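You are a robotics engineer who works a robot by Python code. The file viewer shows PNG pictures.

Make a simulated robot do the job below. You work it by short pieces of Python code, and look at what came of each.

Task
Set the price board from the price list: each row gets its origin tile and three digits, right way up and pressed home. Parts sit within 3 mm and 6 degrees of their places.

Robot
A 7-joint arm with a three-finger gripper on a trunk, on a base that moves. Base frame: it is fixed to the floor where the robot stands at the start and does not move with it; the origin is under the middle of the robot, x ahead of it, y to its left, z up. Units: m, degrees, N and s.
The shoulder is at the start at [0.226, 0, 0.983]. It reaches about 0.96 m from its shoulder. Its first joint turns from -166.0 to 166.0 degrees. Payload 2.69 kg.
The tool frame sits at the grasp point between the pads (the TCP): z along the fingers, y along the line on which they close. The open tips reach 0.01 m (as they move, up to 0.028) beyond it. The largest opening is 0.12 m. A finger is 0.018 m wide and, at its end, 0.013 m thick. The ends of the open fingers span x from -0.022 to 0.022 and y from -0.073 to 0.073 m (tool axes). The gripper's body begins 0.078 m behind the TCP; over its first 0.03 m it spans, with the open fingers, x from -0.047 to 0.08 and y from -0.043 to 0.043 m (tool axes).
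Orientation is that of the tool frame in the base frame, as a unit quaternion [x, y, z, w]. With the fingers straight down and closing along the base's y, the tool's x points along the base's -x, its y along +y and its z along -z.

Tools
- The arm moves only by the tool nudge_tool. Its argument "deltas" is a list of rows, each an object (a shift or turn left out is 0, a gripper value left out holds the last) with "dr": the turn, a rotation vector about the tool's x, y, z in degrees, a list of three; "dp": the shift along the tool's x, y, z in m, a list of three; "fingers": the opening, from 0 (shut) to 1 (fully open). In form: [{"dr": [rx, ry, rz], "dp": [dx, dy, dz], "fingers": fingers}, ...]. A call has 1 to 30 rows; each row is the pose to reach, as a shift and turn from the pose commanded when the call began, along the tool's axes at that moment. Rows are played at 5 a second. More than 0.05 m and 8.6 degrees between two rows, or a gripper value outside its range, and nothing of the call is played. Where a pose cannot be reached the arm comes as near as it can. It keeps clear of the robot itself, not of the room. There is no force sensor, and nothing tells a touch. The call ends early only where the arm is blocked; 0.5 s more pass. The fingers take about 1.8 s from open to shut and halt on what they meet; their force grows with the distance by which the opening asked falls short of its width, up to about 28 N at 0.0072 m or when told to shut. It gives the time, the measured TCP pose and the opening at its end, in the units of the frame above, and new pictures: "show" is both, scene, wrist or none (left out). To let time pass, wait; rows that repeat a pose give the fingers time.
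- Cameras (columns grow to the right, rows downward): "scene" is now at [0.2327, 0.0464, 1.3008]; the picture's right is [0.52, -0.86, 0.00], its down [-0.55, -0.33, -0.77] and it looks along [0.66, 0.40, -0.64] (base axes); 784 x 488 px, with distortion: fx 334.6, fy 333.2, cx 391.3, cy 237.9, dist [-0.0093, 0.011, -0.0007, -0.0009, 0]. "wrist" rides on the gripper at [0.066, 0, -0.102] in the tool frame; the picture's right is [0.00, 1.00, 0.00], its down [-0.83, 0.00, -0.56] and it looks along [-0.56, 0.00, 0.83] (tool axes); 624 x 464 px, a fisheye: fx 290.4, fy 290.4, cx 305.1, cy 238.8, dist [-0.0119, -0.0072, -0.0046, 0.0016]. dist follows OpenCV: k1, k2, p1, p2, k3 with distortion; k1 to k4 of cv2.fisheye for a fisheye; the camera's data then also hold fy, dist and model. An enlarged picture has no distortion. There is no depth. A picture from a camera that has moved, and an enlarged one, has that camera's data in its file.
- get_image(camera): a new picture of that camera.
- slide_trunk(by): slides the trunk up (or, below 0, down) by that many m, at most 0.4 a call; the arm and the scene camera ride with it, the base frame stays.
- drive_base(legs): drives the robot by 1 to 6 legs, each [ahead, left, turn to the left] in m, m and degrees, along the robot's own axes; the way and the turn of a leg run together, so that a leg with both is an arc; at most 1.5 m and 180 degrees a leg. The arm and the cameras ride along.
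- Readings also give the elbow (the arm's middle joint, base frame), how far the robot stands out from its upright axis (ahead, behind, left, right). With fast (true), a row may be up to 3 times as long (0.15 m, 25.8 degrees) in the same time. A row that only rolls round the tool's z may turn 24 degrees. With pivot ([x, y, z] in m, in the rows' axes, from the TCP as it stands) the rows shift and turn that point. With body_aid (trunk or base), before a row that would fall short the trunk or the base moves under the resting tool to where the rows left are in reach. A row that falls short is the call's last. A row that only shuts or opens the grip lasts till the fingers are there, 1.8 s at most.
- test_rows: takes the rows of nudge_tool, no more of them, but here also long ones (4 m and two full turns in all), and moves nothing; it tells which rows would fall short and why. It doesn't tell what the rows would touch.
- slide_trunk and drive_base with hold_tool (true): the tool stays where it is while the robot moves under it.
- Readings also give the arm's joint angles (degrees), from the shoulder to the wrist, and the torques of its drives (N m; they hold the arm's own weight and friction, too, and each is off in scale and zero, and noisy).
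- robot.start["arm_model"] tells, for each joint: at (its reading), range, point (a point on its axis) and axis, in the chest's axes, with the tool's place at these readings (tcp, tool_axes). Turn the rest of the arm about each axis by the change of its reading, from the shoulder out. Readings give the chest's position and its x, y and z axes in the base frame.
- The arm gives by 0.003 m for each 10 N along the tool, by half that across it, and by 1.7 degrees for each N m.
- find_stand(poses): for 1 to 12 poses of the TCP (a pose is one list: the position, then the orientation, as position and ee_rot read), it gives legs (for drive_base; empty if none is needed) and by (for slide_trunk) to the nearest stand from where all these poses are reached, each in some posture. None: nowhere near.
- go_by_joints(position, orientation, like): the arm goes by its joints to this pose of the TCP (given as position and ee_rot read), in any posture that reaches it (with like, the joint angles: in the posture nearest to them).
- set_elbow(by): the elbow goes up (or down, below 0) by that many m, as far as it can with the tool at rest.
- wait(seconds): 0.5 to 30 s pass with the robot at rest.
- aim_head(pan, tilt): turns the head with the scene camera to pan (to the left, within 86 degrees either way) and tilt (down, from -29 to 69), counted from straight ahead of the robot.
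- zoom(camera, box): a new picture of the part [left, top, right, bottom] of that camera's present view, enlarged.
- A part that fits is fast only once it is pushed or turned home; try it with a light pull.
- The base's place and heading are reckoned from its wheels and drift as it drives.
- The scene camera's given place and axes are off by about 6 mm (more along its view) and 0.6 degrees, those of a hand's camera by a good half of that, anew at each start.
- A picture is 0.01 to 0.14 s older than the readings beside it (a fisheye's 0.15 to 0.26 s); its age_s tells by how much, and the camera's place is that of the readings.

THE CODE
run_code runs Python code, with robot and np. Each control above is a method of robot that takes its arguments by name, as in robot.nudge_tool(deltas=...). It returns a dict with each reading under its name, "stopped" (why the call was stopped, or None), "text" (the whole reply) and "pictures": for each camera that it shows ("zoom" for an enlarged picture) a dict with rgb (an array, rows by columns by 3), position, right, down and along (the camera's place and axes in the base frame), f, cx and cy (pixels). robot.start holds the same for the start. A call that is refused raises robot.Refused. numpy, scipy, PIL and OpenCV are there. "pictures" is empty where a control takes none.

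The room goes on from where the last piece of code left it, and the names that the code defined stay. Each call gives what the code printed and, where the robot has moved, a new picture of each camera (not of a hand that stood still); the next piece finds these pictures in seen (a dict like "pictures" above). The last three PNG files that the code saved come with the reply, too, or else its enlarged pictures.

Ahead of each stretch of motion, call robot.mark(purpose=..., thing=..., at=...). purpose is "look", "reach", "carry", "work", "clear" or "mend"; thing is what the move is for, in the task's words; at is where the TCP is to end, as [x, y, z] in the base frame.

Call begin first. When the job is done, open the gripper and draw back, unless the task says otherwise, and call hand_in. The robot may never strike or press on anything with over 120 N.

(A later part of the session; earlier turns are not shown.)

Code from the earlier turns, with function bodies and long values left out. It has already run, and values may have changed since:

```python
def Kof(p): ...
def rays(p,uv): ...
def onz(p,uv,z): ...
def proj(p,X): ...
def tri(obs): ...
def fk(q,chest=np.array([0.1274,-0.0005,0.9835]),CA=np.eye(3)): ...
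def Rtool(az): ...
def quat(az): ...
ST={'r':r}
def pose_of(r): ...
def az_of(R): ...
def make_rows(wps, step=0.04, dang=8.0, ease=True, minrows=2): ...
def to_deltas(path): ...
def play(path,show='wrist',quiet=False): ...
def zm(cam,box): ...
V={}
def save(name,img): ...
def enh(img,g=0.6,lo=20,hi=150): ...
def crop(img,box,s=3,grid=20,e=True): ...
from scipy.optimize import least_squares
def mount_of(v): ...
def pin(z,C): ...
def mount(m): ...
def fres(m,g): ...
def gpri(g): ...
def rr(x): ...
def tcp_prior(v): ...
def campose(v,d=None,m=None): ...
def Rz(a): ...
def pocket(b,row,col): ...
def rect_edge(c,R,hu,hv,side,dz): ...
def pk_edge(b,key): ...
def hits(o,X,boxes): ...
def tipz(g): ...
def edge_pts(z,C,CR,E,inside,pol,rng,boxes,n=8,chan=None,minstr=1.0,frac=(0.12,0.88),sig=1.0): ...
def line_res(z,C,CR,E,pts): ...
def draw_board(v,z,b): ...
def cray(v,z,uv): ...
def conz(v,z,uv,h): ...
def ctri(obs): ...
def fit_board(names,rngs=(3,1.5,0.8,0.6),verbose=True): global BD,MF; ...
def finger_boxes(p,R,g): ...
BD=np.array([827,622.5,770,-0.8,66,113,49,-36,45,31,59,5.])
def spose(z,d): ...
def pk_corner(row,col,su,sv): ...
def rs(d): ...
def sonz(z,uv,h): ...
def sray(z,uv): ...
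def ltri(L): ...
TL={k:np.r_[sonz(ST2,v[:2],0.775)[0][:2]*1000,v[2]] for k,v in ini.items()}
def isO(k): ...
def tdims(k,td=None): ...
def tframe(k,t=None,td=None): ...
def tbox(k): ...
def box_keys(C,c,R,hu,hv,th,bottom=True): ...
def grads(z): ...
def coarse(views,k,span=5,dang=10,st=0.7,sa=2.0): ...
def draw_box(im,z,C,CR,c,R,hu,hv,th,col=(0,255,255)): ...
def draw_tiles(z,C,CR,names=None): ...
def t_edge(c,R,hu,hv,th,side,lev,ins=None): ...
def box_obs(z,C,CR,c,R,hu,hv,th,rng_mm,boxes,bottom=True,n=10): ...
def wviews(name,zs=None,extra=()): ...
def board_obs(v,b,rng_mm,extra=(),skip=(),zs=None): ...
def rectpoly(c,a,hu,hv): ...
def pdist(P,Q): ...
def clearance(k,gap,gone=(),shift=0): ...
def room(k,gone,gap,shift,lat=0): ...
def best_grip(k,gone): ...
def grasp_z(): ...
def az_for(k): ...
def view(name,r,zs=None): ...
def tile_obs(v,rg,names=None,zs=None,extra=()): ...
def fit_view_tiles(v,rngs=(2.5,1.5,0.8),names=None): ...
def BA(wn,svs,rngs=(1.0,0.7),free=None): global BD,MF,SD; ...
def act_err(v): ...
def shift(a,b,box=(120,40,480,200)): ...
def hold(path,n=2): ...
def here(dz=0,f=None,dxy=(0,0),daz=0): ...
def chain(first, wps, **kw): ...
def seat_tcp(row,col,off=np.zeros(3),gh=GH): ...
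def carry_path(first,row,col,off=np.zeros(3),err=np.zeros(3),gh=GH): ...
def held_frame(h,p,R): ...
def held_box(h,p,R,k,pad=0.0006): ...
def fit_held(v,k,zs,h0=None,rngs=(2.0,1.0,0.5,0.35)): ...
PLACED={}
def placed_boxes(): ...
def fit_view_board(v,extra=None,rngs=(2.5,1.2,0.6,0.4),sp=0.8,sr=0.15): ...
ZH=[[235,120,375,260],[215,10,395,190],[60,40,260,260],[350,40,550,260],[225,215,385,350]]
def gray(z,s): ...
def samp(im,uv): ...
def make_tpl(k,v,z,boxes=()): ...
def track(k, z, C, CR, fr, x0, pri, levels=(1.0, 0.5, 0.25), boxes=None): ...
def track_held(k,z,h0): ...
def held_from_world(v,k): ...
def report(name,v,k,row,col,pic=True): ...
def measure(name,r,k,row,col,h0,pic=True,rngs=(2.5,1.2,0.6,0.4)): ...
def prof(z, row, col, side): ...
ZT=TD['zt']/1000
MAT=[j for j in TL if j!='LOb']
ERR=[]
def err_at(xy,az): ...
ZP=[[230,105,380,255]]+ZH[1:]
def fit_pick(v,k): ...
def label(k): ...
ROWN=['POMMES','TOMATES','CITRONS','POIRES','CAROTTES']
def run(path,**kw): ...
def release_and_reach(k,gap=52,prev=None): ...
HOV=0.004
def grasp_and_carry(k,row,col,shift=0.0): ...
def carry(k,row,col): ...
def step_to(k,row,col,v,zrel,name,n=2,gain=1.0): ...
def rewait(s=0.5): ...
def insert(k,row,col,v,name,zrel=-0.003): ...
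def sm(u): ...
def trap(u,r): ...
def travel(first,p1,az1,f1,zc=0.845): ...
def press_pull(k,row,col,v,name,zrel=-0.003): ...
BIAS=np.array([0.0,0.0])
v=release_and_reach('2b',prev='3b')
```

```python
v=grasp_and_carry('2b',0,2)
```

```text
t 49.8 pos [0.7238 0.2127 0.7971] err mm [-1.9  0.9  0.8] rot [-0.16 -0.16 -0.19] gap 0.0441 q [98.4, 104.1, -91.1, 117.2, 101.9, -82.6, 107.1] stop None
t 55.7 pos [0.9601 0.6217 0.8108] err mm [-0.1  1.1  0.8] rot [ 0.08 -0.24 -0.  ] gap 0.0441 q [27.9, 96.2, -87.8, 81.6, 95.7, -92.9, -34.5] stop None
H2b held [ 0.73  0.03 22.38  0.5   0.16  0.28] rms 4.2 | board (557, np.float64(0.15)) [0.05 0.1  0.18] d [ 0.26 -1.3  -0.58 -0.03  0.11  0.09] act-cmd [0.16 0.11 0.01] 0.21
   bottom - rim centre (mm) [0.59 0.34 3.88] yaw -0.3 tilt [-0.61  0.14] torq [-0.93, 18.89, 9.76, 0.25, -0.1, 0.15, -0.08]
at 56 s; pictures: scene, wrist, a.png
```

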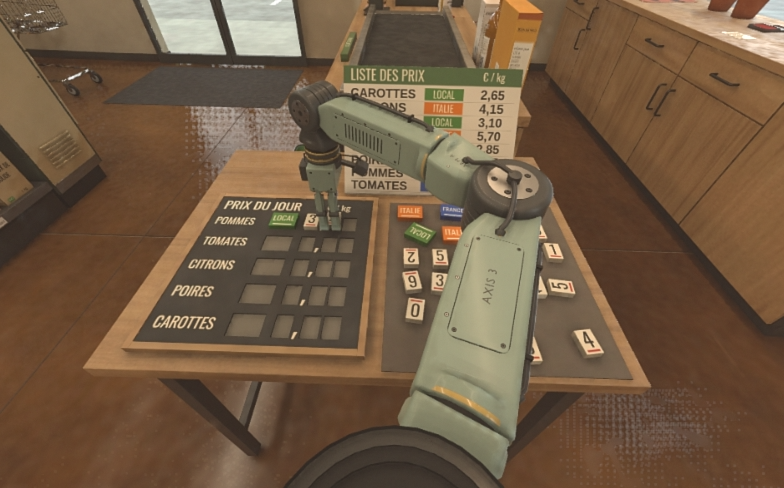

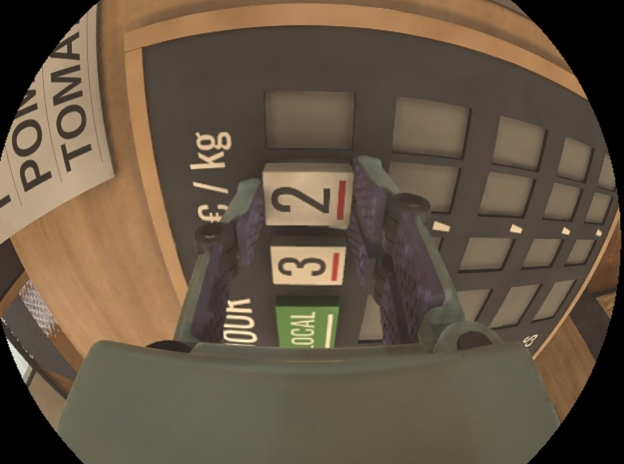

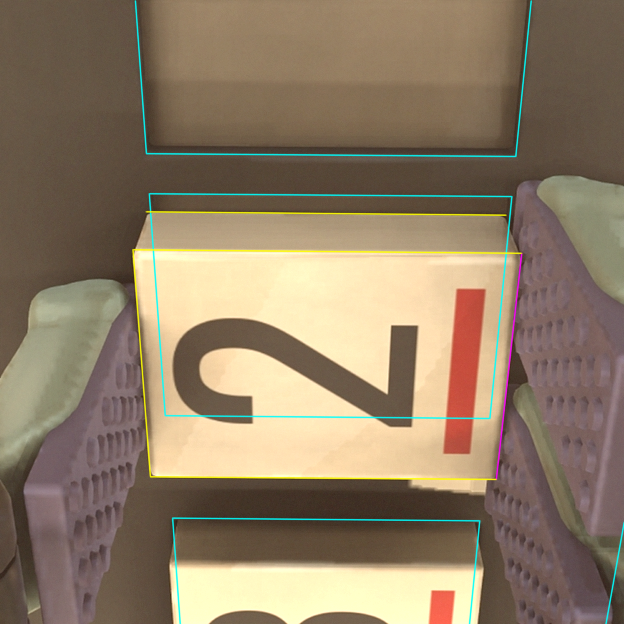

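```python
def seat(k,row,col,v):
    if not 21.6<v['h'][2]<26.5: raise RuntimeError('grip height')
    v=insert(k,row,col,v,'I'+k)
    if v['off'][2]>-0.0011 or np.abs(v['off'][:2]).max()>0.001: raise RuntimeError('not entered')
    zi=v['off'][2]
    v=press_pull(k,row,col,v,'Q'+k)
    dz=(act_err(v)[0][2]-act_err(V['H'+k])[0][2])*1000
    tq=np.array(v['r']['joint torques'])-np.array(V['H'+k]['r']['joint torques'])
    ok=v['off'][2]<-0.0024 and v['off'][2]<zi-0.0003
    print('FAST' if ok else 'NOT FAST','depth',round(v['off'][2]*1000,2),'held back by',round(dz,2),'mm; torque change',tq[1:3].round(2))
    if not ok: raise RuntimeError('not fast')
    PLACED[(row,col)]=k
    return v
v=seat('2b',0,2,v)
```

```text
t 56.8 pos [0.9582 0.6205 0.8044] err mm [-1.4  0.2  1.3] rot [ 0.08 -0.08 -0.3 ] gap 0.0441 q [28.1, 95.6, -88.1, 81.9, 95.3, -92.5, -34.4] stop None
I2b held [ 0.74  0.03 22.36  0.5   0.22  0.28] rms 4.7 | board (549, np.float64(0.14)) [0.04 0.09 0.16] d [-0.3  -1.22  0.4  -0.03 -0.03  0.06] act-cmd [-0.17 -0.3   1.48] -0.1
   bottom - rim centre (mm) [-0.32 -0.41 -1.51] yaw -0.31 tilt [-0.61  0.17] torq [-0.46, 18.19, 9.13, 0.94, 0.0, -0.34, -0.11]
t 58.7 pos [0.9593 0.6201 0.8071] err mm [-0.3 -0.2  0.7] rot [ 0.08 -0.24 -0.3 ] gap 0.0441 q [28.1, 95.5, -87.5, 82.0, 95.0, -93.0, -34.4] stop None
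Q2b held [ 0.77 -0.03 22.12 -0.12  0.26  0.26] rms 4.0 | board (550, np.float64(0.13)) [0.04 0.1  0.17] d [ 0.47 -0.51 -0.52  0.04  0.15  0.11] act-cmd [-0.06 -0.69  0.01] -0.05
   bottom - rim centre (mm) [-0.33 -0.8   0.56] yaw -0.24 tilt [0.05 0.12] torq [-0.46, 19.7, 9.28, 0.33, -0.17, -0.09, -0.09]
NOT FAST depth 0.56 held back by 0.0 mm; torque change [ 0.81 -0.48]
Traceback (most recent call last):
  File "code53", line 15, in <module>
    v=seat('2b',0,2,v)
  File "code53", line 12, in seat
    if not ok: raise RuntimeError('not fast')
               ^^^^^^^^^^^^^^^^^^^^^^^^^^^^^^
RuntimeError: not fast
at 59 s; pictures: scene, wrist, a.png
```

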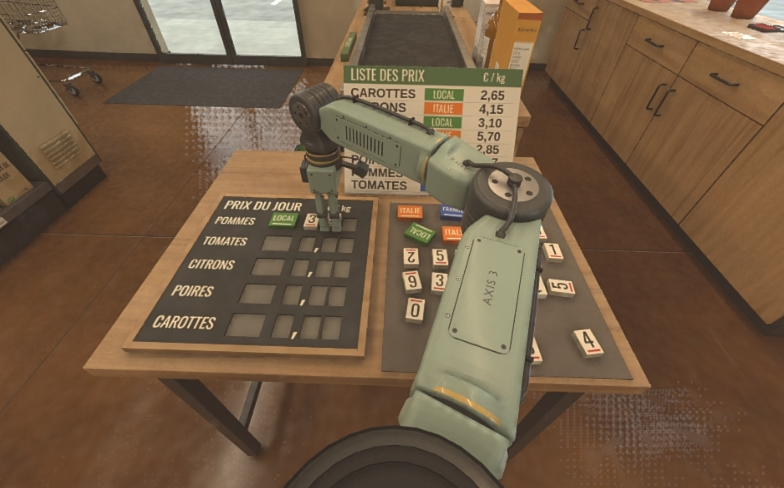

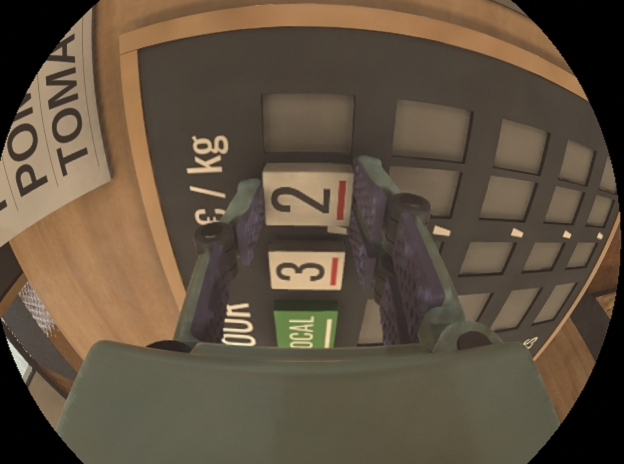

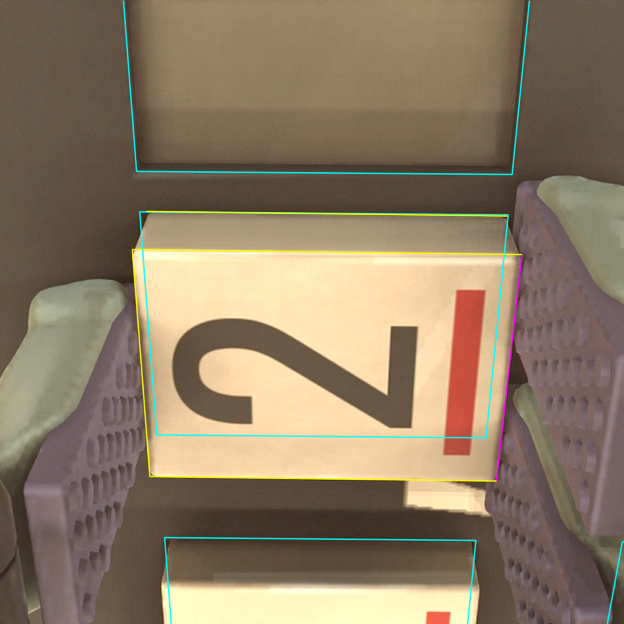

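```python
k='2b';o=v['off'];dxy=-(o[:2]-np.array([0,-0.0001]));daz=-v['yaw']*0.5
robot.mark(purpose='mend',thing='press the digit 2 home again',at=(ST['p']-[0,0,0.0032]).tolist())
z0=o[2]
path=[here(0.004,dxy=dxy,daz=daz),here(0.0015,dxy=dxy,daz=daz),here(-0.001,dxy=dxy,daz=daz),here(-0.004,dxy=dxy,daz=daz),here(-0.009,dxy=dxy,daz=daz),here(-0.0145,dxy=dxy,daz=daz)]
r=play(hold(path,1))
v=measure('R2b',r,k,0,2,v['h'])
```

```text
t 60.3 pos [0.958  0.6196 0.8037] err mm [-1.1 -0.2 11.8] rot [0.41 0.4  0.03] gap 0.0441 q [28.0, 95.8, -88.3, 81.5, 96.1, -92.6, -35.3] stop None
R2b held [ 0.75 -0.09 22.02 -0.42  0.18  0.21] rms 4.5 | board (552, np.float64(0.16)) [0.05 0.1  0.17] d [ 0.93 -0.71  2.8  -0.19  0.14  0.09] act-cmd [-0.65 -0.4  14.25] 0.29
   bottom - rim centre (mm) [-1.86 -0.88  0.39] yaw 0.29 tilt [ 0.93 -0.01] torq [0.2, 10.45, 2.2, 0.97, -0.43, 0.11, -0.06]
at 60 s; pictures: scene, wrist, a.png
```

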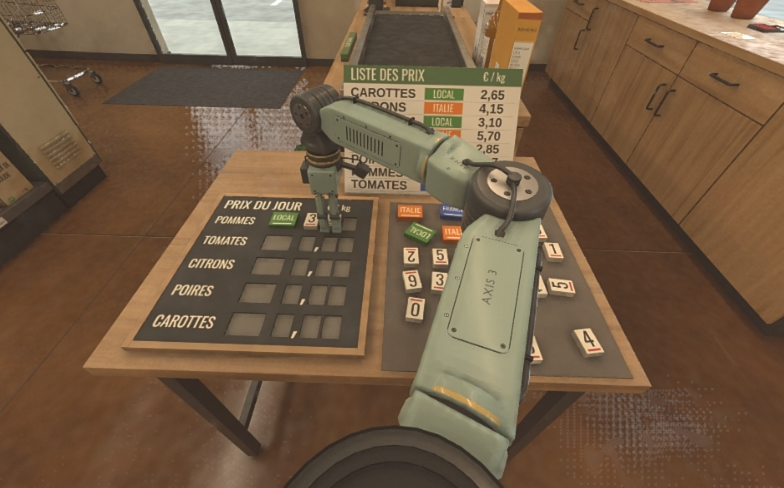

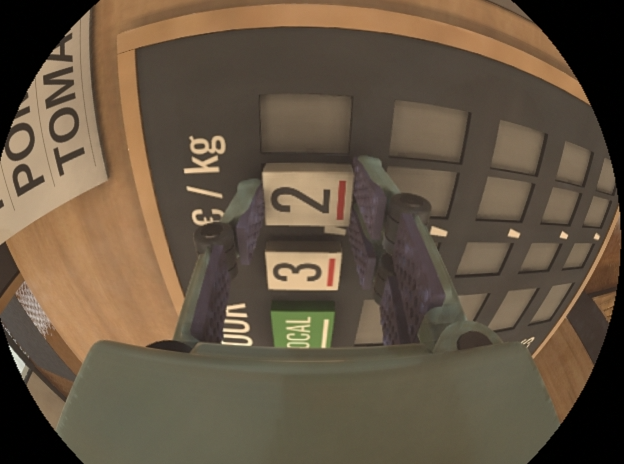

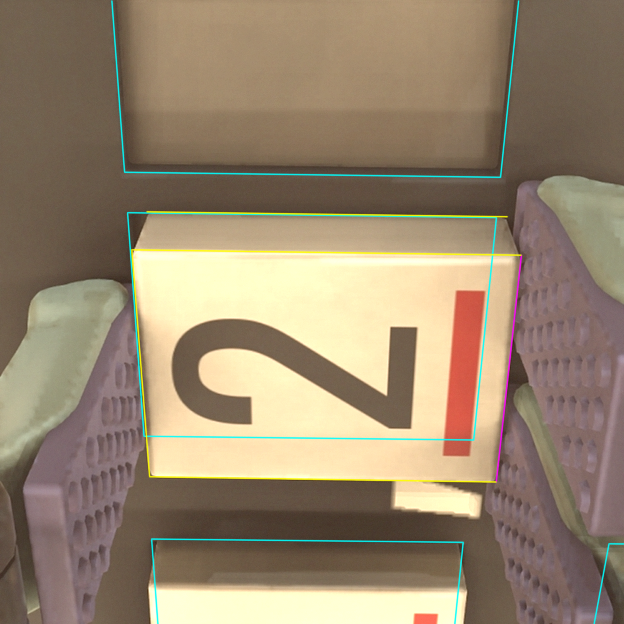

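```python
v=measure('R2b2',rewait(0.5),k,0,2,v['h'])
```

```text
t 60.8 err mm [-0.9 -0.2 11.9] [28.1, 95.8, -88.3, 81.6, 96.0, -92.5, -35.2] [0.2865, 0.483, 0.9811]
R2b2 held [ 0.57 -0.55 20.43 -4.52  0.16  0.23] rms 5.3 | board (541, np.float64(0.14)) [0.04 0.09 0.16] d [ 0.55 -0.75 -0.91 -0.    0.11  0.07] act-cmd [-0.59 -0.26 10.99] 0.19
   bottom - rim centre (mm) [-2.18 -0.5  -1.23] yaw 0.19 tilt [ 4.94 -0.18] torq [0.25, 11.11, 1.95, 1.14, -0.29, -0.11, -0.12]
at 61 s; pictures: scene, wrist, a.png
```

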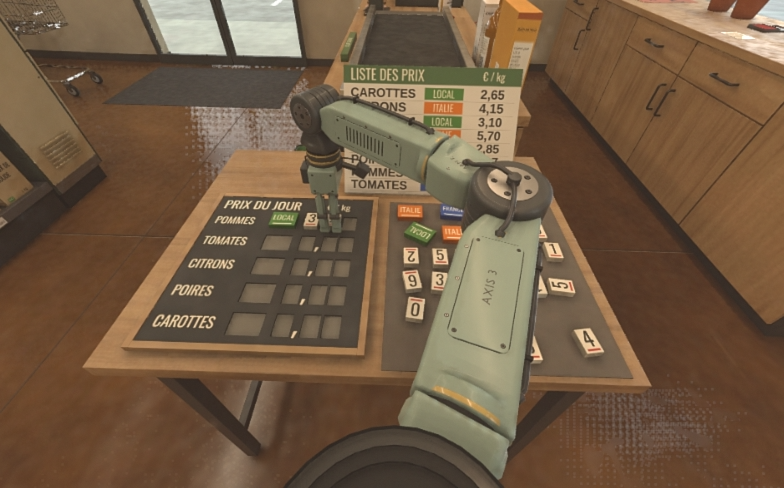

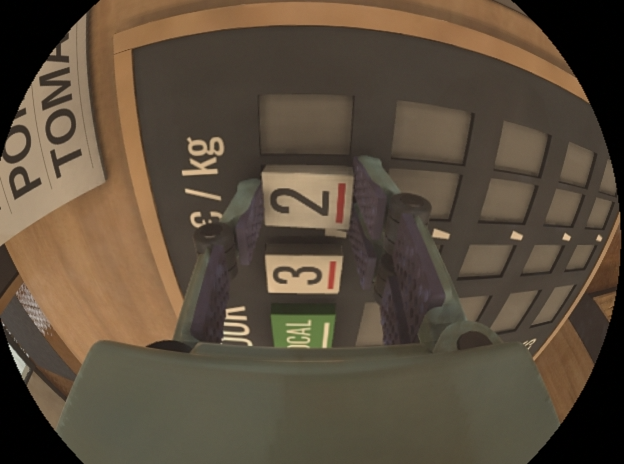

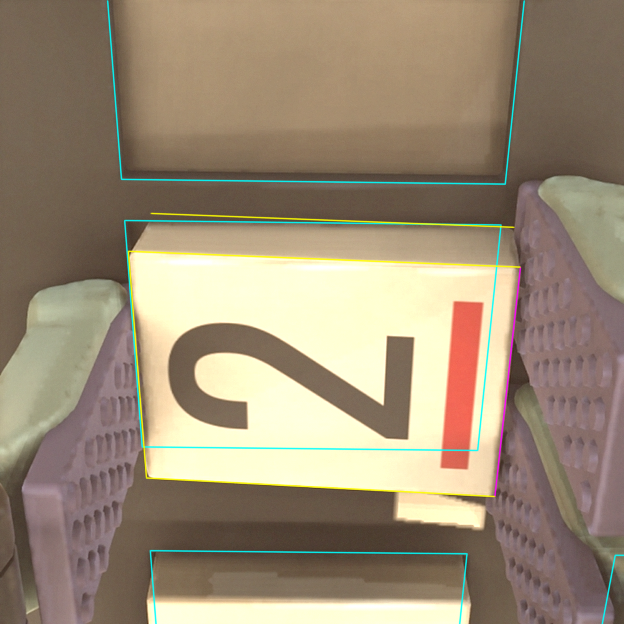

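```python
robot.mark(purpose='mend',thing='digit 2, caught on the rim of its pocket',at=(ST['p']+[0.0016,0.0007,0.0125]).tolist())
r=play(hold([here(0.007),here(0.0128),here(0.0128,dxy=(0.0016,0.0007))]))
v=measure('R2b3',r,k,0,2,v['h'])
```

```text
t 61.8 pos [0.9601 0.6207 0.8067] err mm [-0.6  0.2  2. ] rot [0.   0.32 0.03] gap 0.0445 q [27.8, 96.1, -88.0, 81.1, 95.9, -93.1, -35.3] stop None
R2b3 held [ 0.59 -0.56 20.4  -4.71  0.2   0.15] rms 5.4 | board (550, np.float64(0.14)) [0.04 0.09 0.16] d [ 0.69 -1.3  -0.36  0.02  0.18  0.03] act-cmd [-0.06 -0.82  0.86] 0.18
   bottom - rim centre (mm) [-0.13 -0.52  1.48] yaw 0.23 tilt [5.18 0.1 ] torq [-0.29, 19.61, 9.74, 0.73, -0.09, 0.17, -0.09]
at 62 s; pictures: scene, wrist, a.png
```

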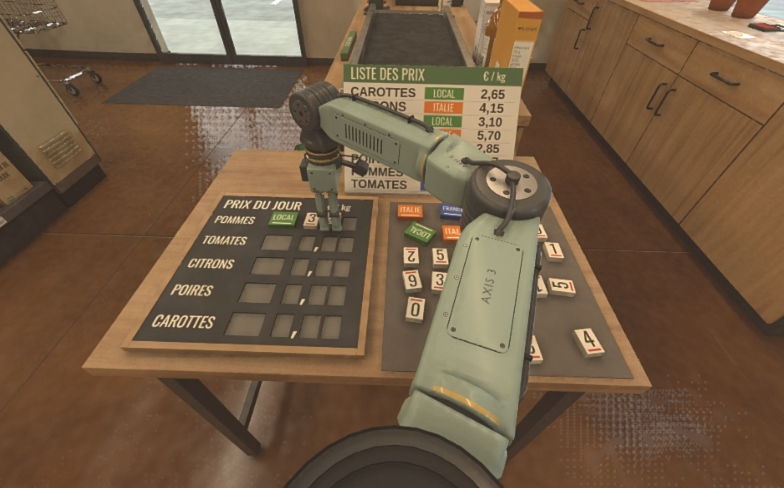

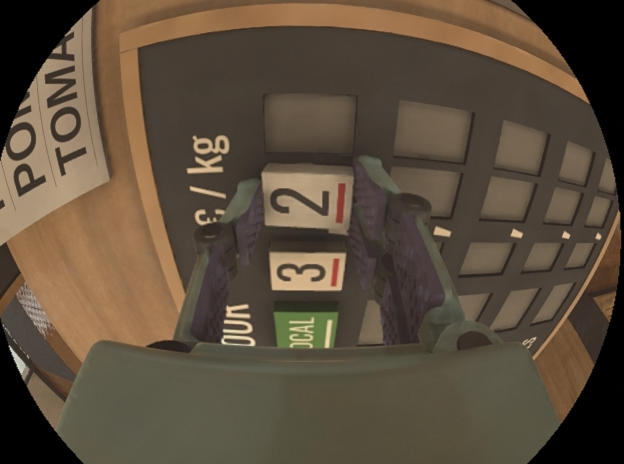

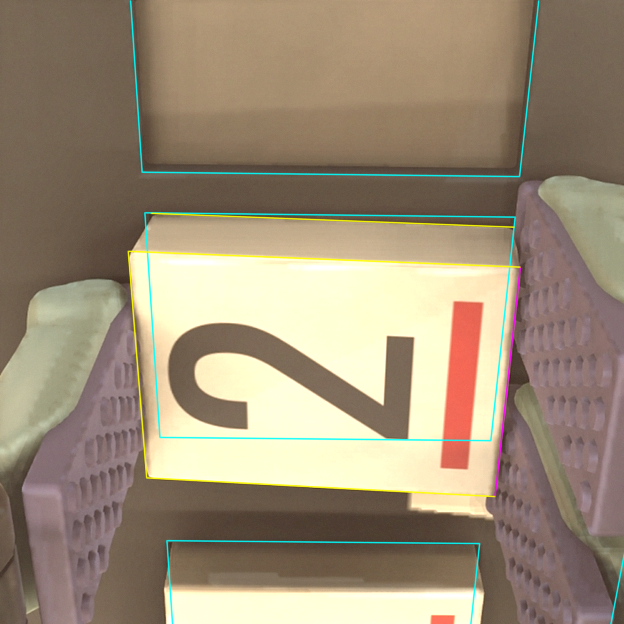

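```python
r=play(hold([here(-0.0015,dxy=(0.0001,0.0004)),here(-0.0015,dxy=(0.0001,0.0004),f=49/120)]))
v=measure('R2b4',r,k,0,2,v['h']+[0,0,1.5,3,0,0])
```

```text
t 62.9 pos [0.9606 0.6205 0.8031] err mm [-0.2 -0.4 -0.1] rot [0.   0.32 0.03] gap 0.0483 q [27.6, 95.8, -88.1, 81.0, 95.7, -92.9, -35.3] stop None
R2b4 held [ 0.96  1.31 21.35  0.37  0.1  -0.02] rms 4.7 | board (545, np.float64(0.15)) [0.04 0.09 0.17] d [ 0.14 -0.2   0.58  0.    0.12  0.05] act-cmd [ 0.34 -0.38  0.33] 0.21
   bottom - rim centre (mm) [-0.32 -0.01 -1.55] yaw 0.45 tilt [0.04 0.06] torq [-0.36, 19.33, 9.74, 0.49, -0.01, 0.11, -0.13]
at 63 s; pictures: scene, wrist, a.png
```

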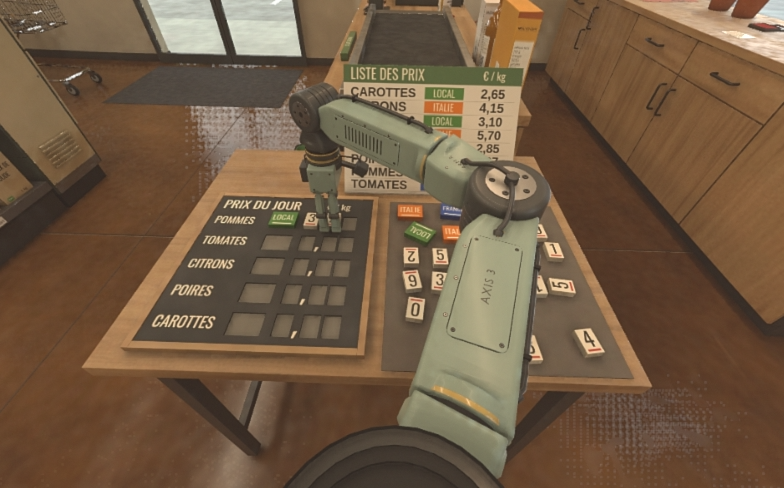

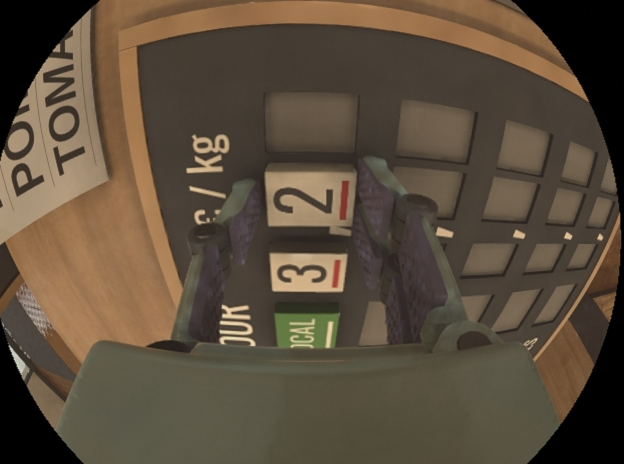

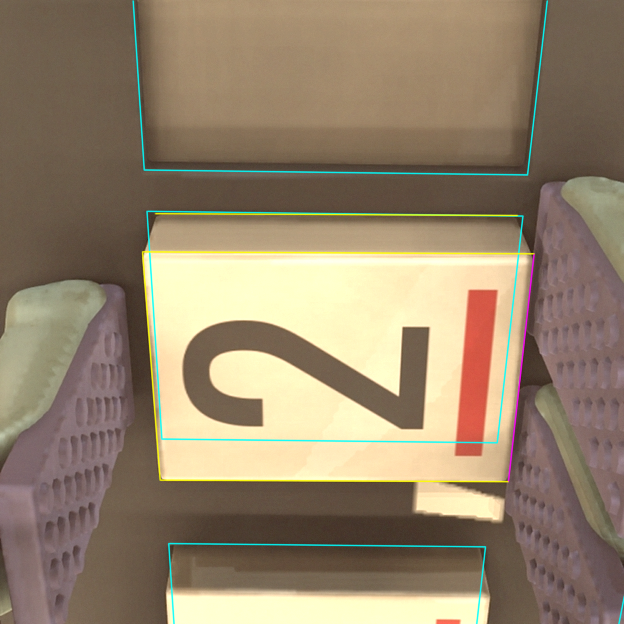

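```python
r=play([here(0.0018,dxy=(-0.0010,0)),here(0.0018,f=0,dxy=(-0.0010,0))],show=None)
robot.mark(purpose='work',thing='press the digit 2 home',at=(ST['p']-[0,0,0.0012]).tolist())
r=play(hold([here(-0.004),here(-0.008),here(-0.0115)],1))
v=measure('R2b5',r,k,0,2,v['h']+[0,-1.3,1.8,0,0,0])
```

```text
t 64.0 pos [0.9593 0.6212 0.8065] err mm [-0.5  0.3  1.5] rot [0.   0.32 0.03] gap 0.044 q [27.7, 95.9, -87.9, 81.2, 95.8, -93.1, -35.2] stop None
t 64.9 pos [0.9598 0.6206 0.8051] err mm [ 0.  -0.3 11.6] rot [0.08 0.24 0.03] gap 0.044 q [27.7, 95.5, -87.8, 81.2, 95.3, -93.0, -35.3] stop None
R2b5 held [ 1.1   0.03 23.3   0.59  0.04  0.17] rms 5.0 | board (543, np.float64(0.14)) [0.04 0.09 0.17] d [ 0.2  -0.5  -0.58 -0.02  0.13 -0.  ] act-cmd [ 0.31 -0.34 10.8 ] 0.23
   bottom - rim centre (mm) [-0.01 -0.1  -2.73] yaw 0.27 tilt [-0.24 -0.04] torq [0.67, 10.81, 2.09, 0.98, -0.35, 0.05, -0.12]
at 65 s; pictures: scene, wrist, a.png
```

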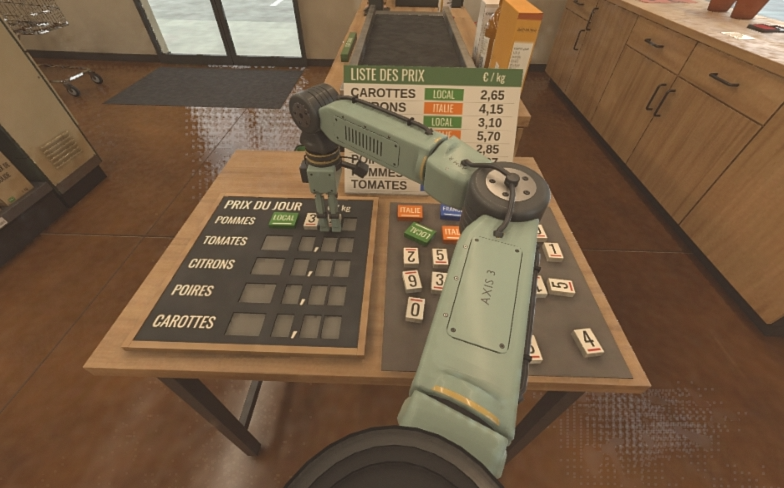

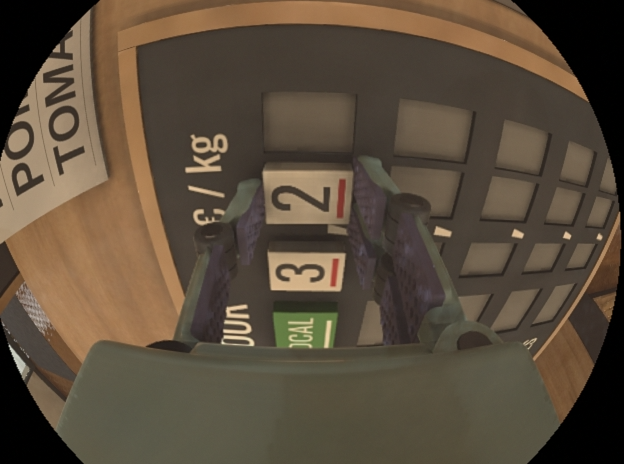

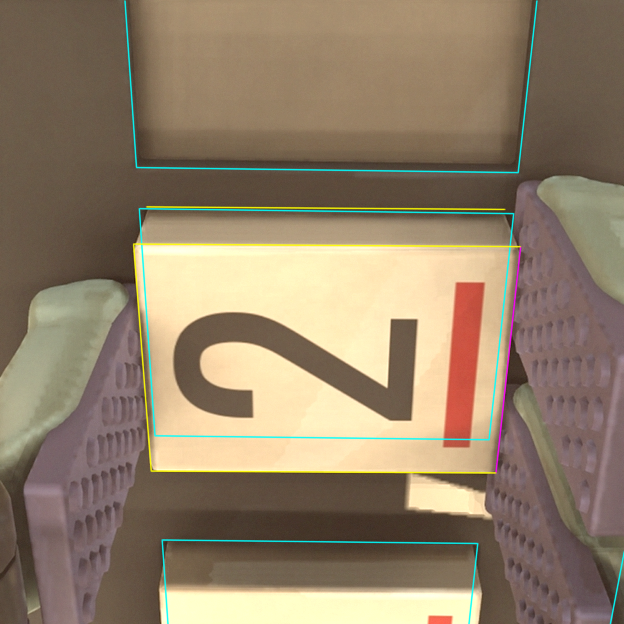

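```python
robot.mark(purpose='work',thing='light pull on the digit 2',at=(ST['p']+[0,0,0.0108]).tolist())
r=play(hold([here(0.006),here(0.0095),here(0.0113),here(0.0123)],1))
v=measure('R2b6',r,k,0,2,v['h'])
```

```text
t 66.0 pos [0.9599 0.6207 0.8051] err mm [ 0.1 -0.2 -0.7] rot [0.08 0.24 0.03] gap 0.044 q [27.8, 95.8, -88.2, 81.5, 95.7, -92.7, -35.1] stop None
R2b6 held [ 1.11  0.02 23.21  0.41  0.17  0.17] rms 4.8 | board (548, np.float64(0.14)) [0.04 0.09 0.16] d [ 0.74 -0.56 -0.71  0.    0.07  0.07] act-cmd [ 0.34 -0.31 -1.57] 0.23
   bottom - rim centre (mm) [-0.01 -0.12 -2.71] yaw 0.28 tilt [-0.06  0.11] torq [-0.04, 21.03, 11.72, 0.6, -0.08, 0.22, -0.08]
at 66 s; pictures: scene, wrist, a.png
```

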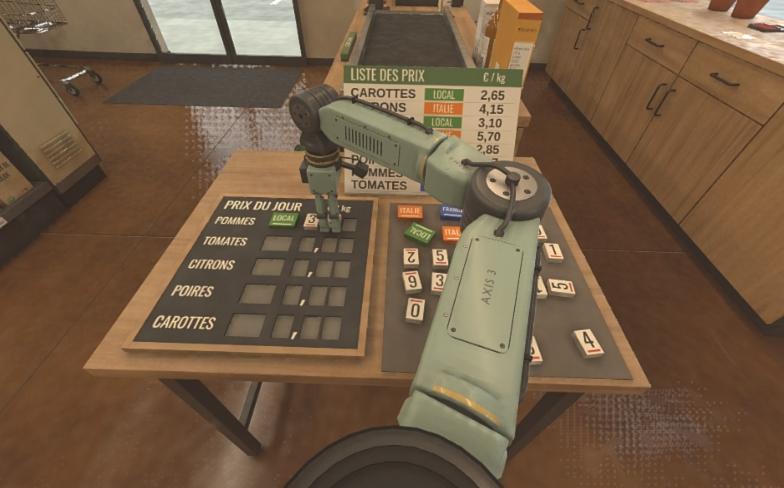

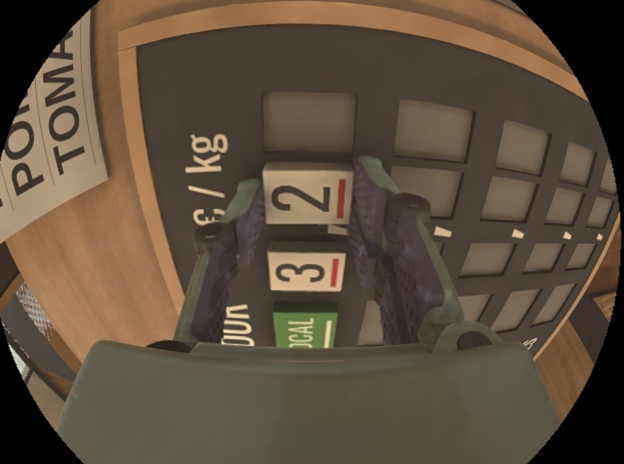

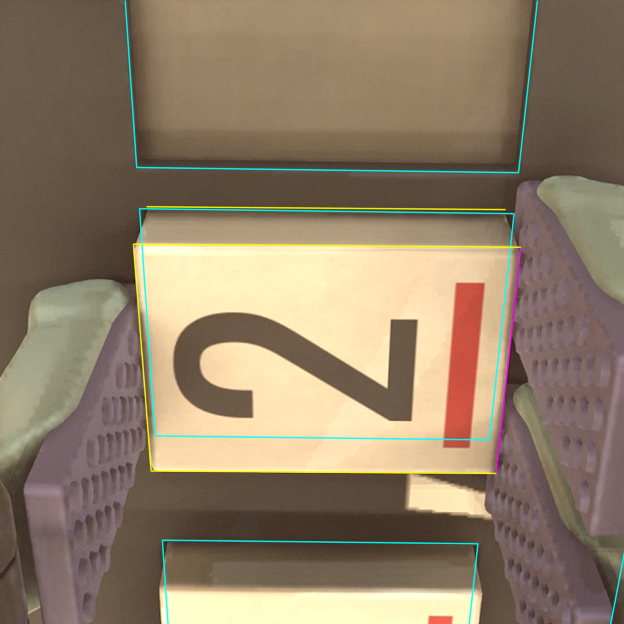

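```python
PLACED[(0,2)]='2b'
LAST={}
_measure=measure
def measure(*a,**k):
    LAST['v']=_measure(*a,**k);return LAST['v']
def press_pull(k,row,col,v,name):
    # aim that would leave the tile at home with no load
    n=(-0.0028-v['off'][2])+act_err(v)[0][2]
    dxy=-0.6*v['off'][:2]
    robot.mark(purpose='work',thing='press the %s home, then a light pull'%label(k),at=(ST['p']+[0,0,n]).tolist())
    path=[here(n+d/1000,dxy=dxy) for d in (-5,-9,-11,-11,-11,-5,-1.5,0.4,1.5)]
    r=play(hold(path,1))
    return measure(name,r,k,row,col,v['h'],rngs=(1.5,0.8,0.4))
def seat(k,row,col):
    v=LAST['v'];assert v['k']==k
    if not 21.7<v['h'][2]<26.5: raise RuntimeError('grip height')
    v=insert(k,row,col,v,'I'+k)
    if v['off'][2]>-0.0011 or np.abs(v['off'][:2]).max()>0.001: raise RuntimeError('not entered')
    return finish(k,row,col)
def finish(k,row,col):
    v=LAST['v'];zi=v['off'][2]
    v=press_pull(k,row,col,v,'Q'+k)
    tq=np.array(v['r']['joint torques'])-np.array(V['H'+k]['r']['joint torques'])
    ok=v['off'][2]<-0.0023 and v['off'][2]<zi-0.0003
    print('FAST' if ok else 'NOT FAST','depth',round(v['off'][2]*1000,2),'act-cmd z',round(act_err(v)[0][2]*1000,2),'torque change',tq[1:3].round(2))
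    if not ok: raise RuntimeError('not fast')
    PLACED[(row,col)]=k
    return v
HZ=0.0236
v=release_and_reach('5a',gap=51,prev='2b')
```

```text
t 69.3 pos [0.8602 0.3849 0.8089] err mm [-0.2 -1.9  0. ] rot [0.08 0.24 0.18] gap 0.0502 q [65.6, 94.2, -84.4, 106.5, 95.8, -94.4, -47.7] stop None
5a [860.74 386.47  -0.5 ] moved [-0.02 -0.02  0.06] pts 161 mad 0.25 tiles 9 d [ 0.28 -0.99 -0.44 -0.18  0.11  0.05] act-cmd [-0.43 -2.21 -0.33] 0.38
in tool frame [-1.97 -0.93 34.93  0.33 -0.1  -0.1 ] room [12.2  3.1  3.4  3.1]
at 69 s; pictures: scene, wrist, a.png
```

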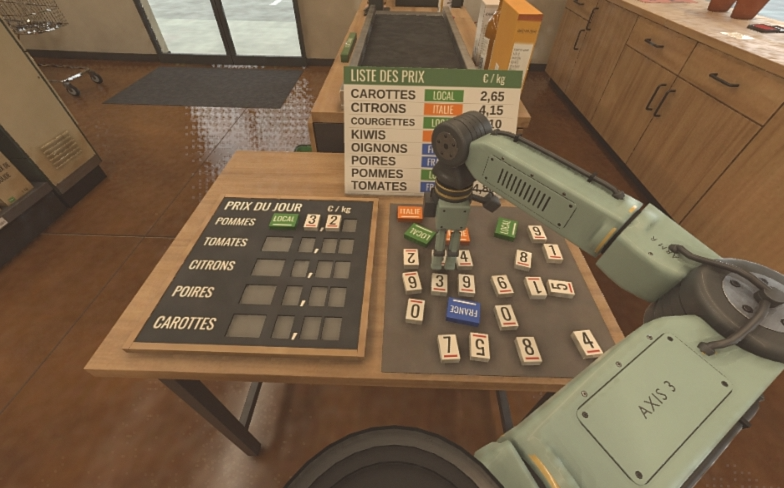

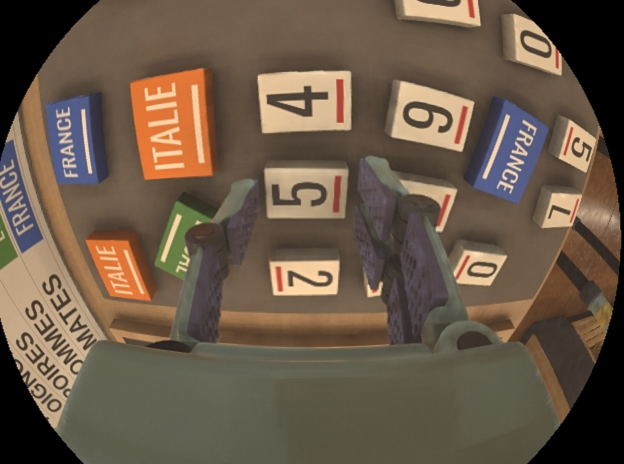

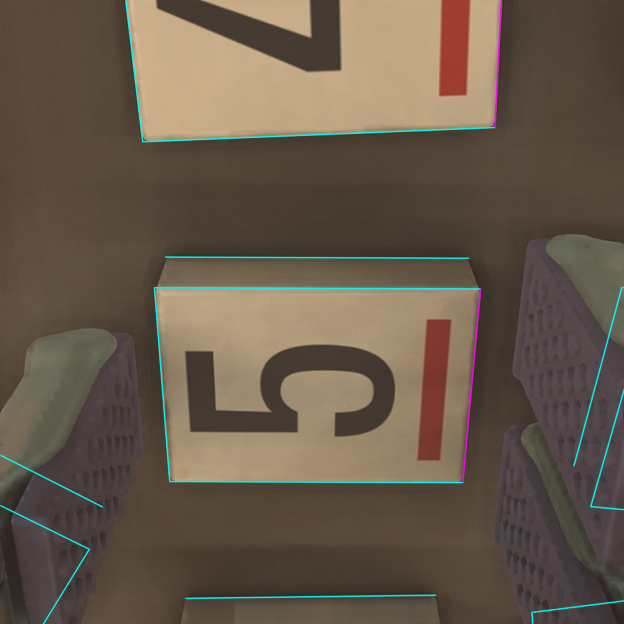

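```python
def grasp_pt(k,lat=0.0,shift=0.0): return np.r_[TL[k][:2]/1000,ZT+HZ]+Rz(TL[k][2])@np.array([shift,-lat,0])/1000
def grasp_and_carry(k,row,col,shift=0.0):
    lat=3.0 if col==3 else 0.0
    v=V['K'+k];_,_,p,R=campose(v);g=grasp_pt(k,lat,shift)
    d=g-p;daz=(az_for(k)-az_of(R)+180)%360-180
    robot.mark(purpose='reach',thing=label(k),at=g.tolist())
    path=[here(d[2]*0.25,dxy=d[:2],daz=daz),here(d[2]*0.75,dxy=d[:2],daz=daz),here(d[2],dxy=d[:2],daz=daz),here(d[2],f=0,dxy=d[:2],daz=daz)]
    r=play(path,show=None)
    if not 0.0425<r['finger_gap']<0.0452: raise RuntimeError('grip')
    MAT.remove(k)
    return carry(k,row,col,lat)
def carry(k,row,col,lat=0.0):
    c,a,_,_=pocket(BD,row,col);az=270+a;e,ea=err_at(c,az)
    p1=c+[0,-lat/1000,HZ+0.0129+HOV]
    robot.mark(purpose='carry',thing='%s to the %s row'%(label(k),ROWN[row]),at=(p1-[0,0,HOV+0.003]).tolist())
    r=run(hold(travel([here()],p1-e,az-ea,0,zc=0.85)[1:]))
    v=measure('H'+k,r,k,row,col,[-lat,0,HZ*1000,0,0,0],rngs=(3.5,2.0,1.0,0.6,0.4))
    ERR.append((v['cmd'][0][:2],ST['az'],*act_err(v)))
    return v
def release_and_reach(k,gap=52,prev=None,lat=0.0):
    az=az_for(k);g=grasp_pt(k,lat);e,ea=err_at(g,az)
    if prev:
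        robot.mark(purpose='clear',thing=label(prev),at=(ST['p']+[0,0,0.02]).tolist())
        play([here(f=50/120)],show=None,quiet=True)
    robot.mark(purpose='reach',thing=label(k),at=g.tolist())
    path=hold(travel([here()],g-e+[0,0,0.013],az-ea,(gap+0.6)/120)[1:])
    r=run(path)
    v=view('K'+k,r,ZP);v['zt']=v['z'];v['mat']=list(MAT)
    fit_pick(v,k);make_tpl(k,v,v['z'][0])
    ERR.append((v['cmd'][0][:2],ST['az'],*act_err(v)))
    print('in tool frame',held_from_world(v,k).round(2),'room',np.round(room(k,[j for j in TL if j not in MAT],r['finger_gap']*1000,0,-lat),1))
    C,CR,p,R=campose(v);save('a.png',draw_tiles(v['z'][0],C,CR,MAT))
    return v
v=grasp_and_carry('5a',0,3)
```

```text
t 71.1 pos [0.8604 0.3837 0.7971] err mm [-0.7 -2.  -0.4] rot [0.16 0.32 0.07] gap 0.0443 q [65.7, 93.2, -85.3, 106.8, 94.7, -93.8, -47.6] stop None
t 73.7 pos [0.9591 0.581  0.8118] err mm [-0.2  0.   0.8] rot [-0.08  0.08 -0.09] gap 0.0443 q [32.9, 96.1, -86.9, 84.0, 95.8, -93.7, -37.0] stop None
H5a held [-2.11 -0.03 23.64  0.34 -0.38  0.06] rms 3.1 | board (238, np.float64(0.11)) [0.33 0.29 0.58] d [-0.17 -1.46 -0.16 -0.04  0.05  0.03] act-cmd [-0.96 -0.66  0.99] 0.11
   bottom - rim centre (mm) [-0.87 -1.22  4.64] yaw -0.16 tilt [-0.25 -0.31] torq [-0.1, 19.45, 10.07, 0.58, 0.08, 0.02, -0.11]
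at 74 s; pictures: scene, wrist, a.png
```

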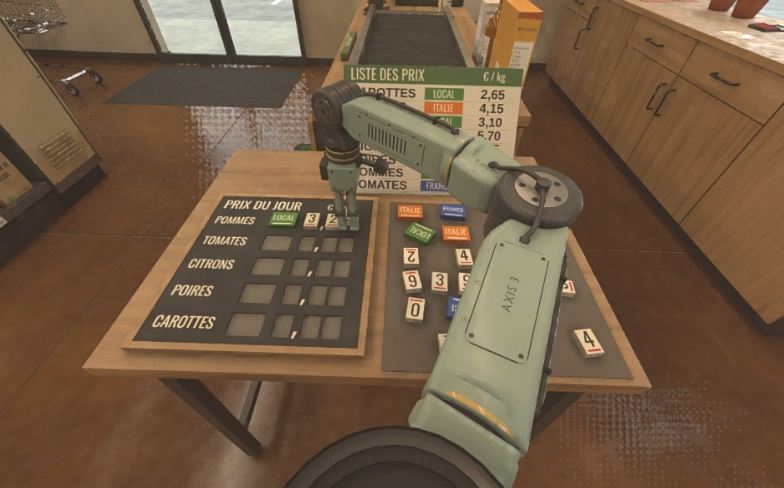

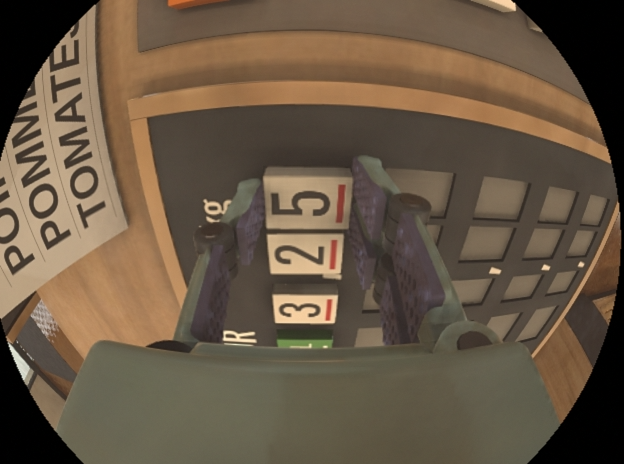

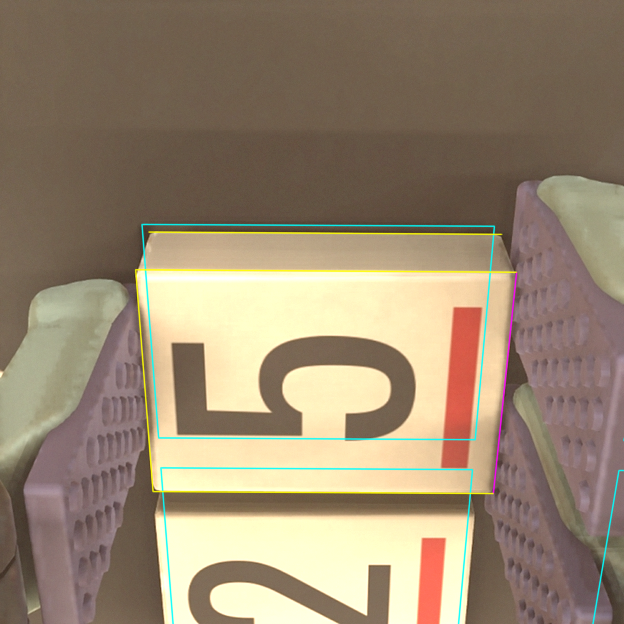

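```python
ZSEAT=0.01015
def seat_frame(row,col):
    c,a,_,_=pocket(BD,row,col);return c+[0,0,ZSEAT],Rz(a)
def fit_view_board(v,extra=None,rngs=(2.5,1.2,0.6,0.4),sp=0.8,sr=0.15,placed=None):
    placed=dict(PLACED) if placed is None else placed
    def pb(skip=None):
        B=[]
        for rc,kk in placed.items():
            if rc==skip: continue
            c,a,_,_=pocket(BD,*rc);hu,hv,th=tdims(kk);B.append((c+[0,0,0.003],Rz(a),np.array([hu+0.001,hv+0.001,0.0078])))
        return B
    for rg in rngs:
        xb=extra(v) if extra else [];ex=pb()+xb
        O=board_obs(v,BD,rg,extra=ex,skip=set(placed),zs=v['zb'])
        C,CR,p,R=campose(v);fb=finger_boxes(p,R,v['r']['finger_gap'])+xb;O2=[]
        for rc,kk in placed.items():
            c,Rt=seat_frame(*rc)
            if np.linalg.norm(c[:2]-p[:2])>0.16: continue
            bx=fb+pb(rc)
            for z in v['zb']:
                for o in box_obs(z,C,CR,c,Rt,*tdims(kk),min(rg,2.0),bx,bottom=False):
                    if isO(kk) and o[2]=='in': continue
                    O2.append((z,t_edge(c,Rt,*tdims(kk),o[0],0),o[3]))
        def res(d):
            C,CR,_,_=campose(v,d)
            return np.concatenate([d[:3]/sp,d[3:]/sr]+[line_res(z,C,CR,pk_edge(BD,key),pts)/1.5 for z,key,pts in O]+[line_res(z,C,CR,E,pts)/2.5 for z,E,pts in O2])
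        s=least_squares(res,v['d'],loss='soft_l1',f_scale=0.5);v['d']=s.x
    C,CR,_,_=campose(v);r2=np.concatenate([line_res(z,C,CR,E,pts) for z,E,pts in O2]+[np.zeros(1)])
    v['bq']=(len(s.fun)-6,float(np.median(np.abs(s.fun[6:]*1.5)).round(2)),np.sqrt(np.diag(np.linalg.inv(s.jac.T@s.jac))).round(2));v['bo']=O;v['tq']=(len(r2),float(np.median(np.abs(r2)).round(2)))
    v['boxes']=ex;v['skip']=set(placed)
ZH[:]=[[235,120,375,260],[215,10,395,190],[60,40,260,260],[350,40,550,260],[225,215,385,350],[385,150,515,280],[105,150,235,280]]
v=V['H5a'];v['z']+=[zm('wrist',b) for b in ZH[5:]];v['zb']=v['z']
for pl in ({},None):
    if pl is None:
        fit_view_board(v,extra=lambda v:[held_box(v['h'],*campose(v)[2:],'5a',0.002)],rngs=(1.0,0.6,0.4));print(v['tq'])
    report('H5a',v,'5a',0,3)
# check on an earlier view, where many pockets were seen
w=V['R2b6'];d0=w['d'].copy();fit_view_board(w,extra=lambda v:[held_box(v['h'],*campose(v)[2:],'2b',0.002)],rngs=(0.6,0.4),placed={(0,0):'LOb',(0,1):'3b'});print(w['tq'],(w['d']-d0).round(2))
C,CR,p,R=campose(v);im=draw_board(v,v['z'][4],BD)
for rc,kk in PLACED.items(): draw_box(im,v['z'][4],C,CR,*seat_frame(*rc),*tdims(kk),col=(255,0,0))
save('b.png',im);save('c.png',draw_board(v,v['z'][5],BD))
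```

```text
H5a held [-2.11 -0.03 23.64  0.34 -0.38  0.06] rms 3.1 | board (238, np.float64(0.11)) [0.33 0.29 0.58] d [-0.17 -1.46 -0.16 -0.04  0.05  0.03] act-cmd [-0.96 -0.66  0.99] 0.11
   bottom - rim centre (mm) [-0.87 -1.22  4.64] yaw -0.16 tilt [-0.25 -0.31] torq [-0.1, 19.45, 10.07, 0.58, 0.08, 0.02, -0.11]
(96, 0.3)
H5a held [-2.11 -0.03 23.64  0.34 -0.38  0.06] rms 3.1 | board (416, 0.24) [0.07 0.13 0.16] d [-0.23 -1.22 -0.76 -0.12  0.15  0.1 ] act-cmd [-1.01 -0.42  0.4 ] 0.18
   bottom - rim centre (mm) [-0.99 -1.03  4.04] yaw -0.1 tilt [-0.15 -0.23] torq [-0.1, 19.45, 10.07, 0.58, 0.08, 0.02, -0.11]
(74, 0.14) [-0.    0.02 -0.02 -0.01  0.01  0.  ]
at 74 s; pictures: a.png, b.png, c.png
```

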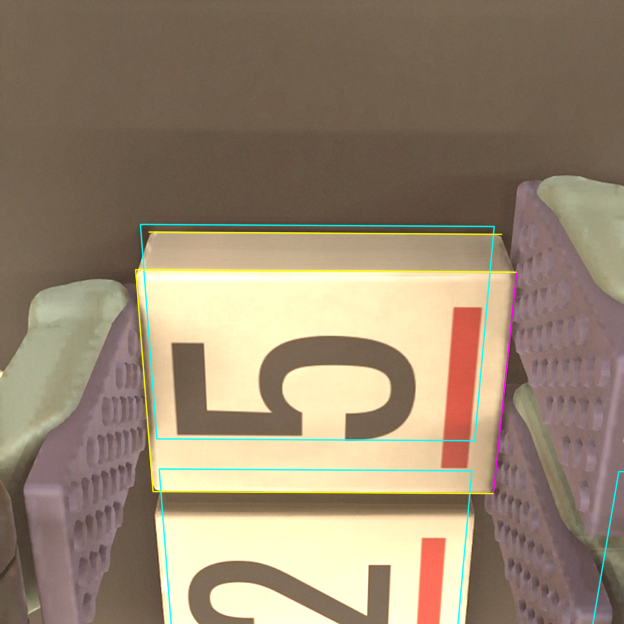

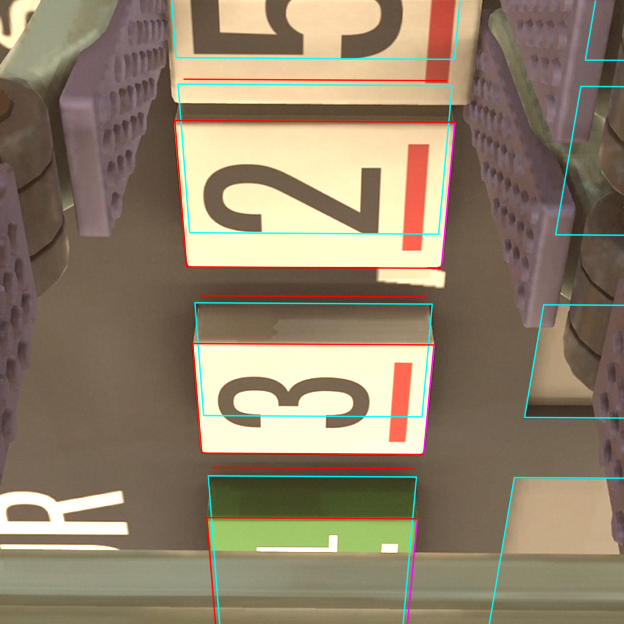

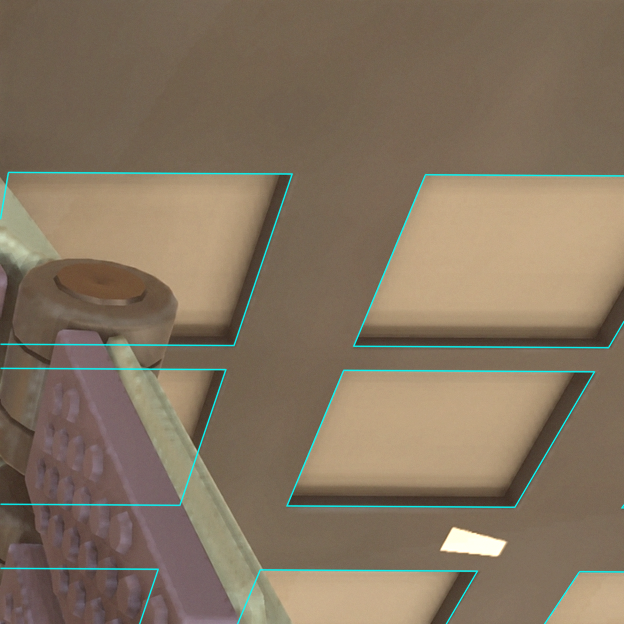

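```python
v=seat('5a',0,3)
```

```text
t 74.7 pos [0.9583 0.5815 0.8048] err mm [-2.  -0.5  0.8] rot [-0.08  0.08 -0.11] gap 0.0443 q [32.7, 95.9, -88.0, 83.7, 95.8, -92.7, -37.2] stop None
I5a held [-2.11 -0.03 23.63  0.35 -0.36  0.06] rms 3.1 | board (426, 0.22) [0.07 0.12 0.16] d [ 1.12 -0.5   0.97 -0.09  0.16 -0.  ] act-cmd [-0.61 -0.55  1.58] 0.05
   bottom - rim centre (mm) [ 0.35 -0.11 -1.81] yaw -0.14 tilt [-0.08 -0.24] torq [-0.14, 18.79, 9.61, 0.32, -0.46, 0.32, -0.07]
t 76.8 pos [0.9583 0.5815 0.8047] err mm [-1.7 -0.6 -1.4] rot [ 0.    0.   -0.11] gap 0.0443 q [32.8, 95.6, -87.6, 83.9, 95.4, -93.0, -37.1] stop None
Q5a held [-2.11 -0.03 23.57  0.15 -0.41  0.04] rms 3.3 | board (429, 0.23) [0.07 0.11 0.15] d [ 0.76 -0.4  -0.2  -0.1   0.18 -0.01] act-cmd [-0.75 -0.55 -1.76] 0.05
   bottom - rim centre (mm) [-0.   -0.01 -3.  ] yaw -0.12 tilt [ 0.06 -0.34] torq [0.58, 21.12, 11.42, -1.19, -0.91, 0.08, -0.19]
FAST depth -3.0 act-cmd z -1.76 torque change [1.67 1.35]
at 77 s; pictures: scene, wrist, a.png
```

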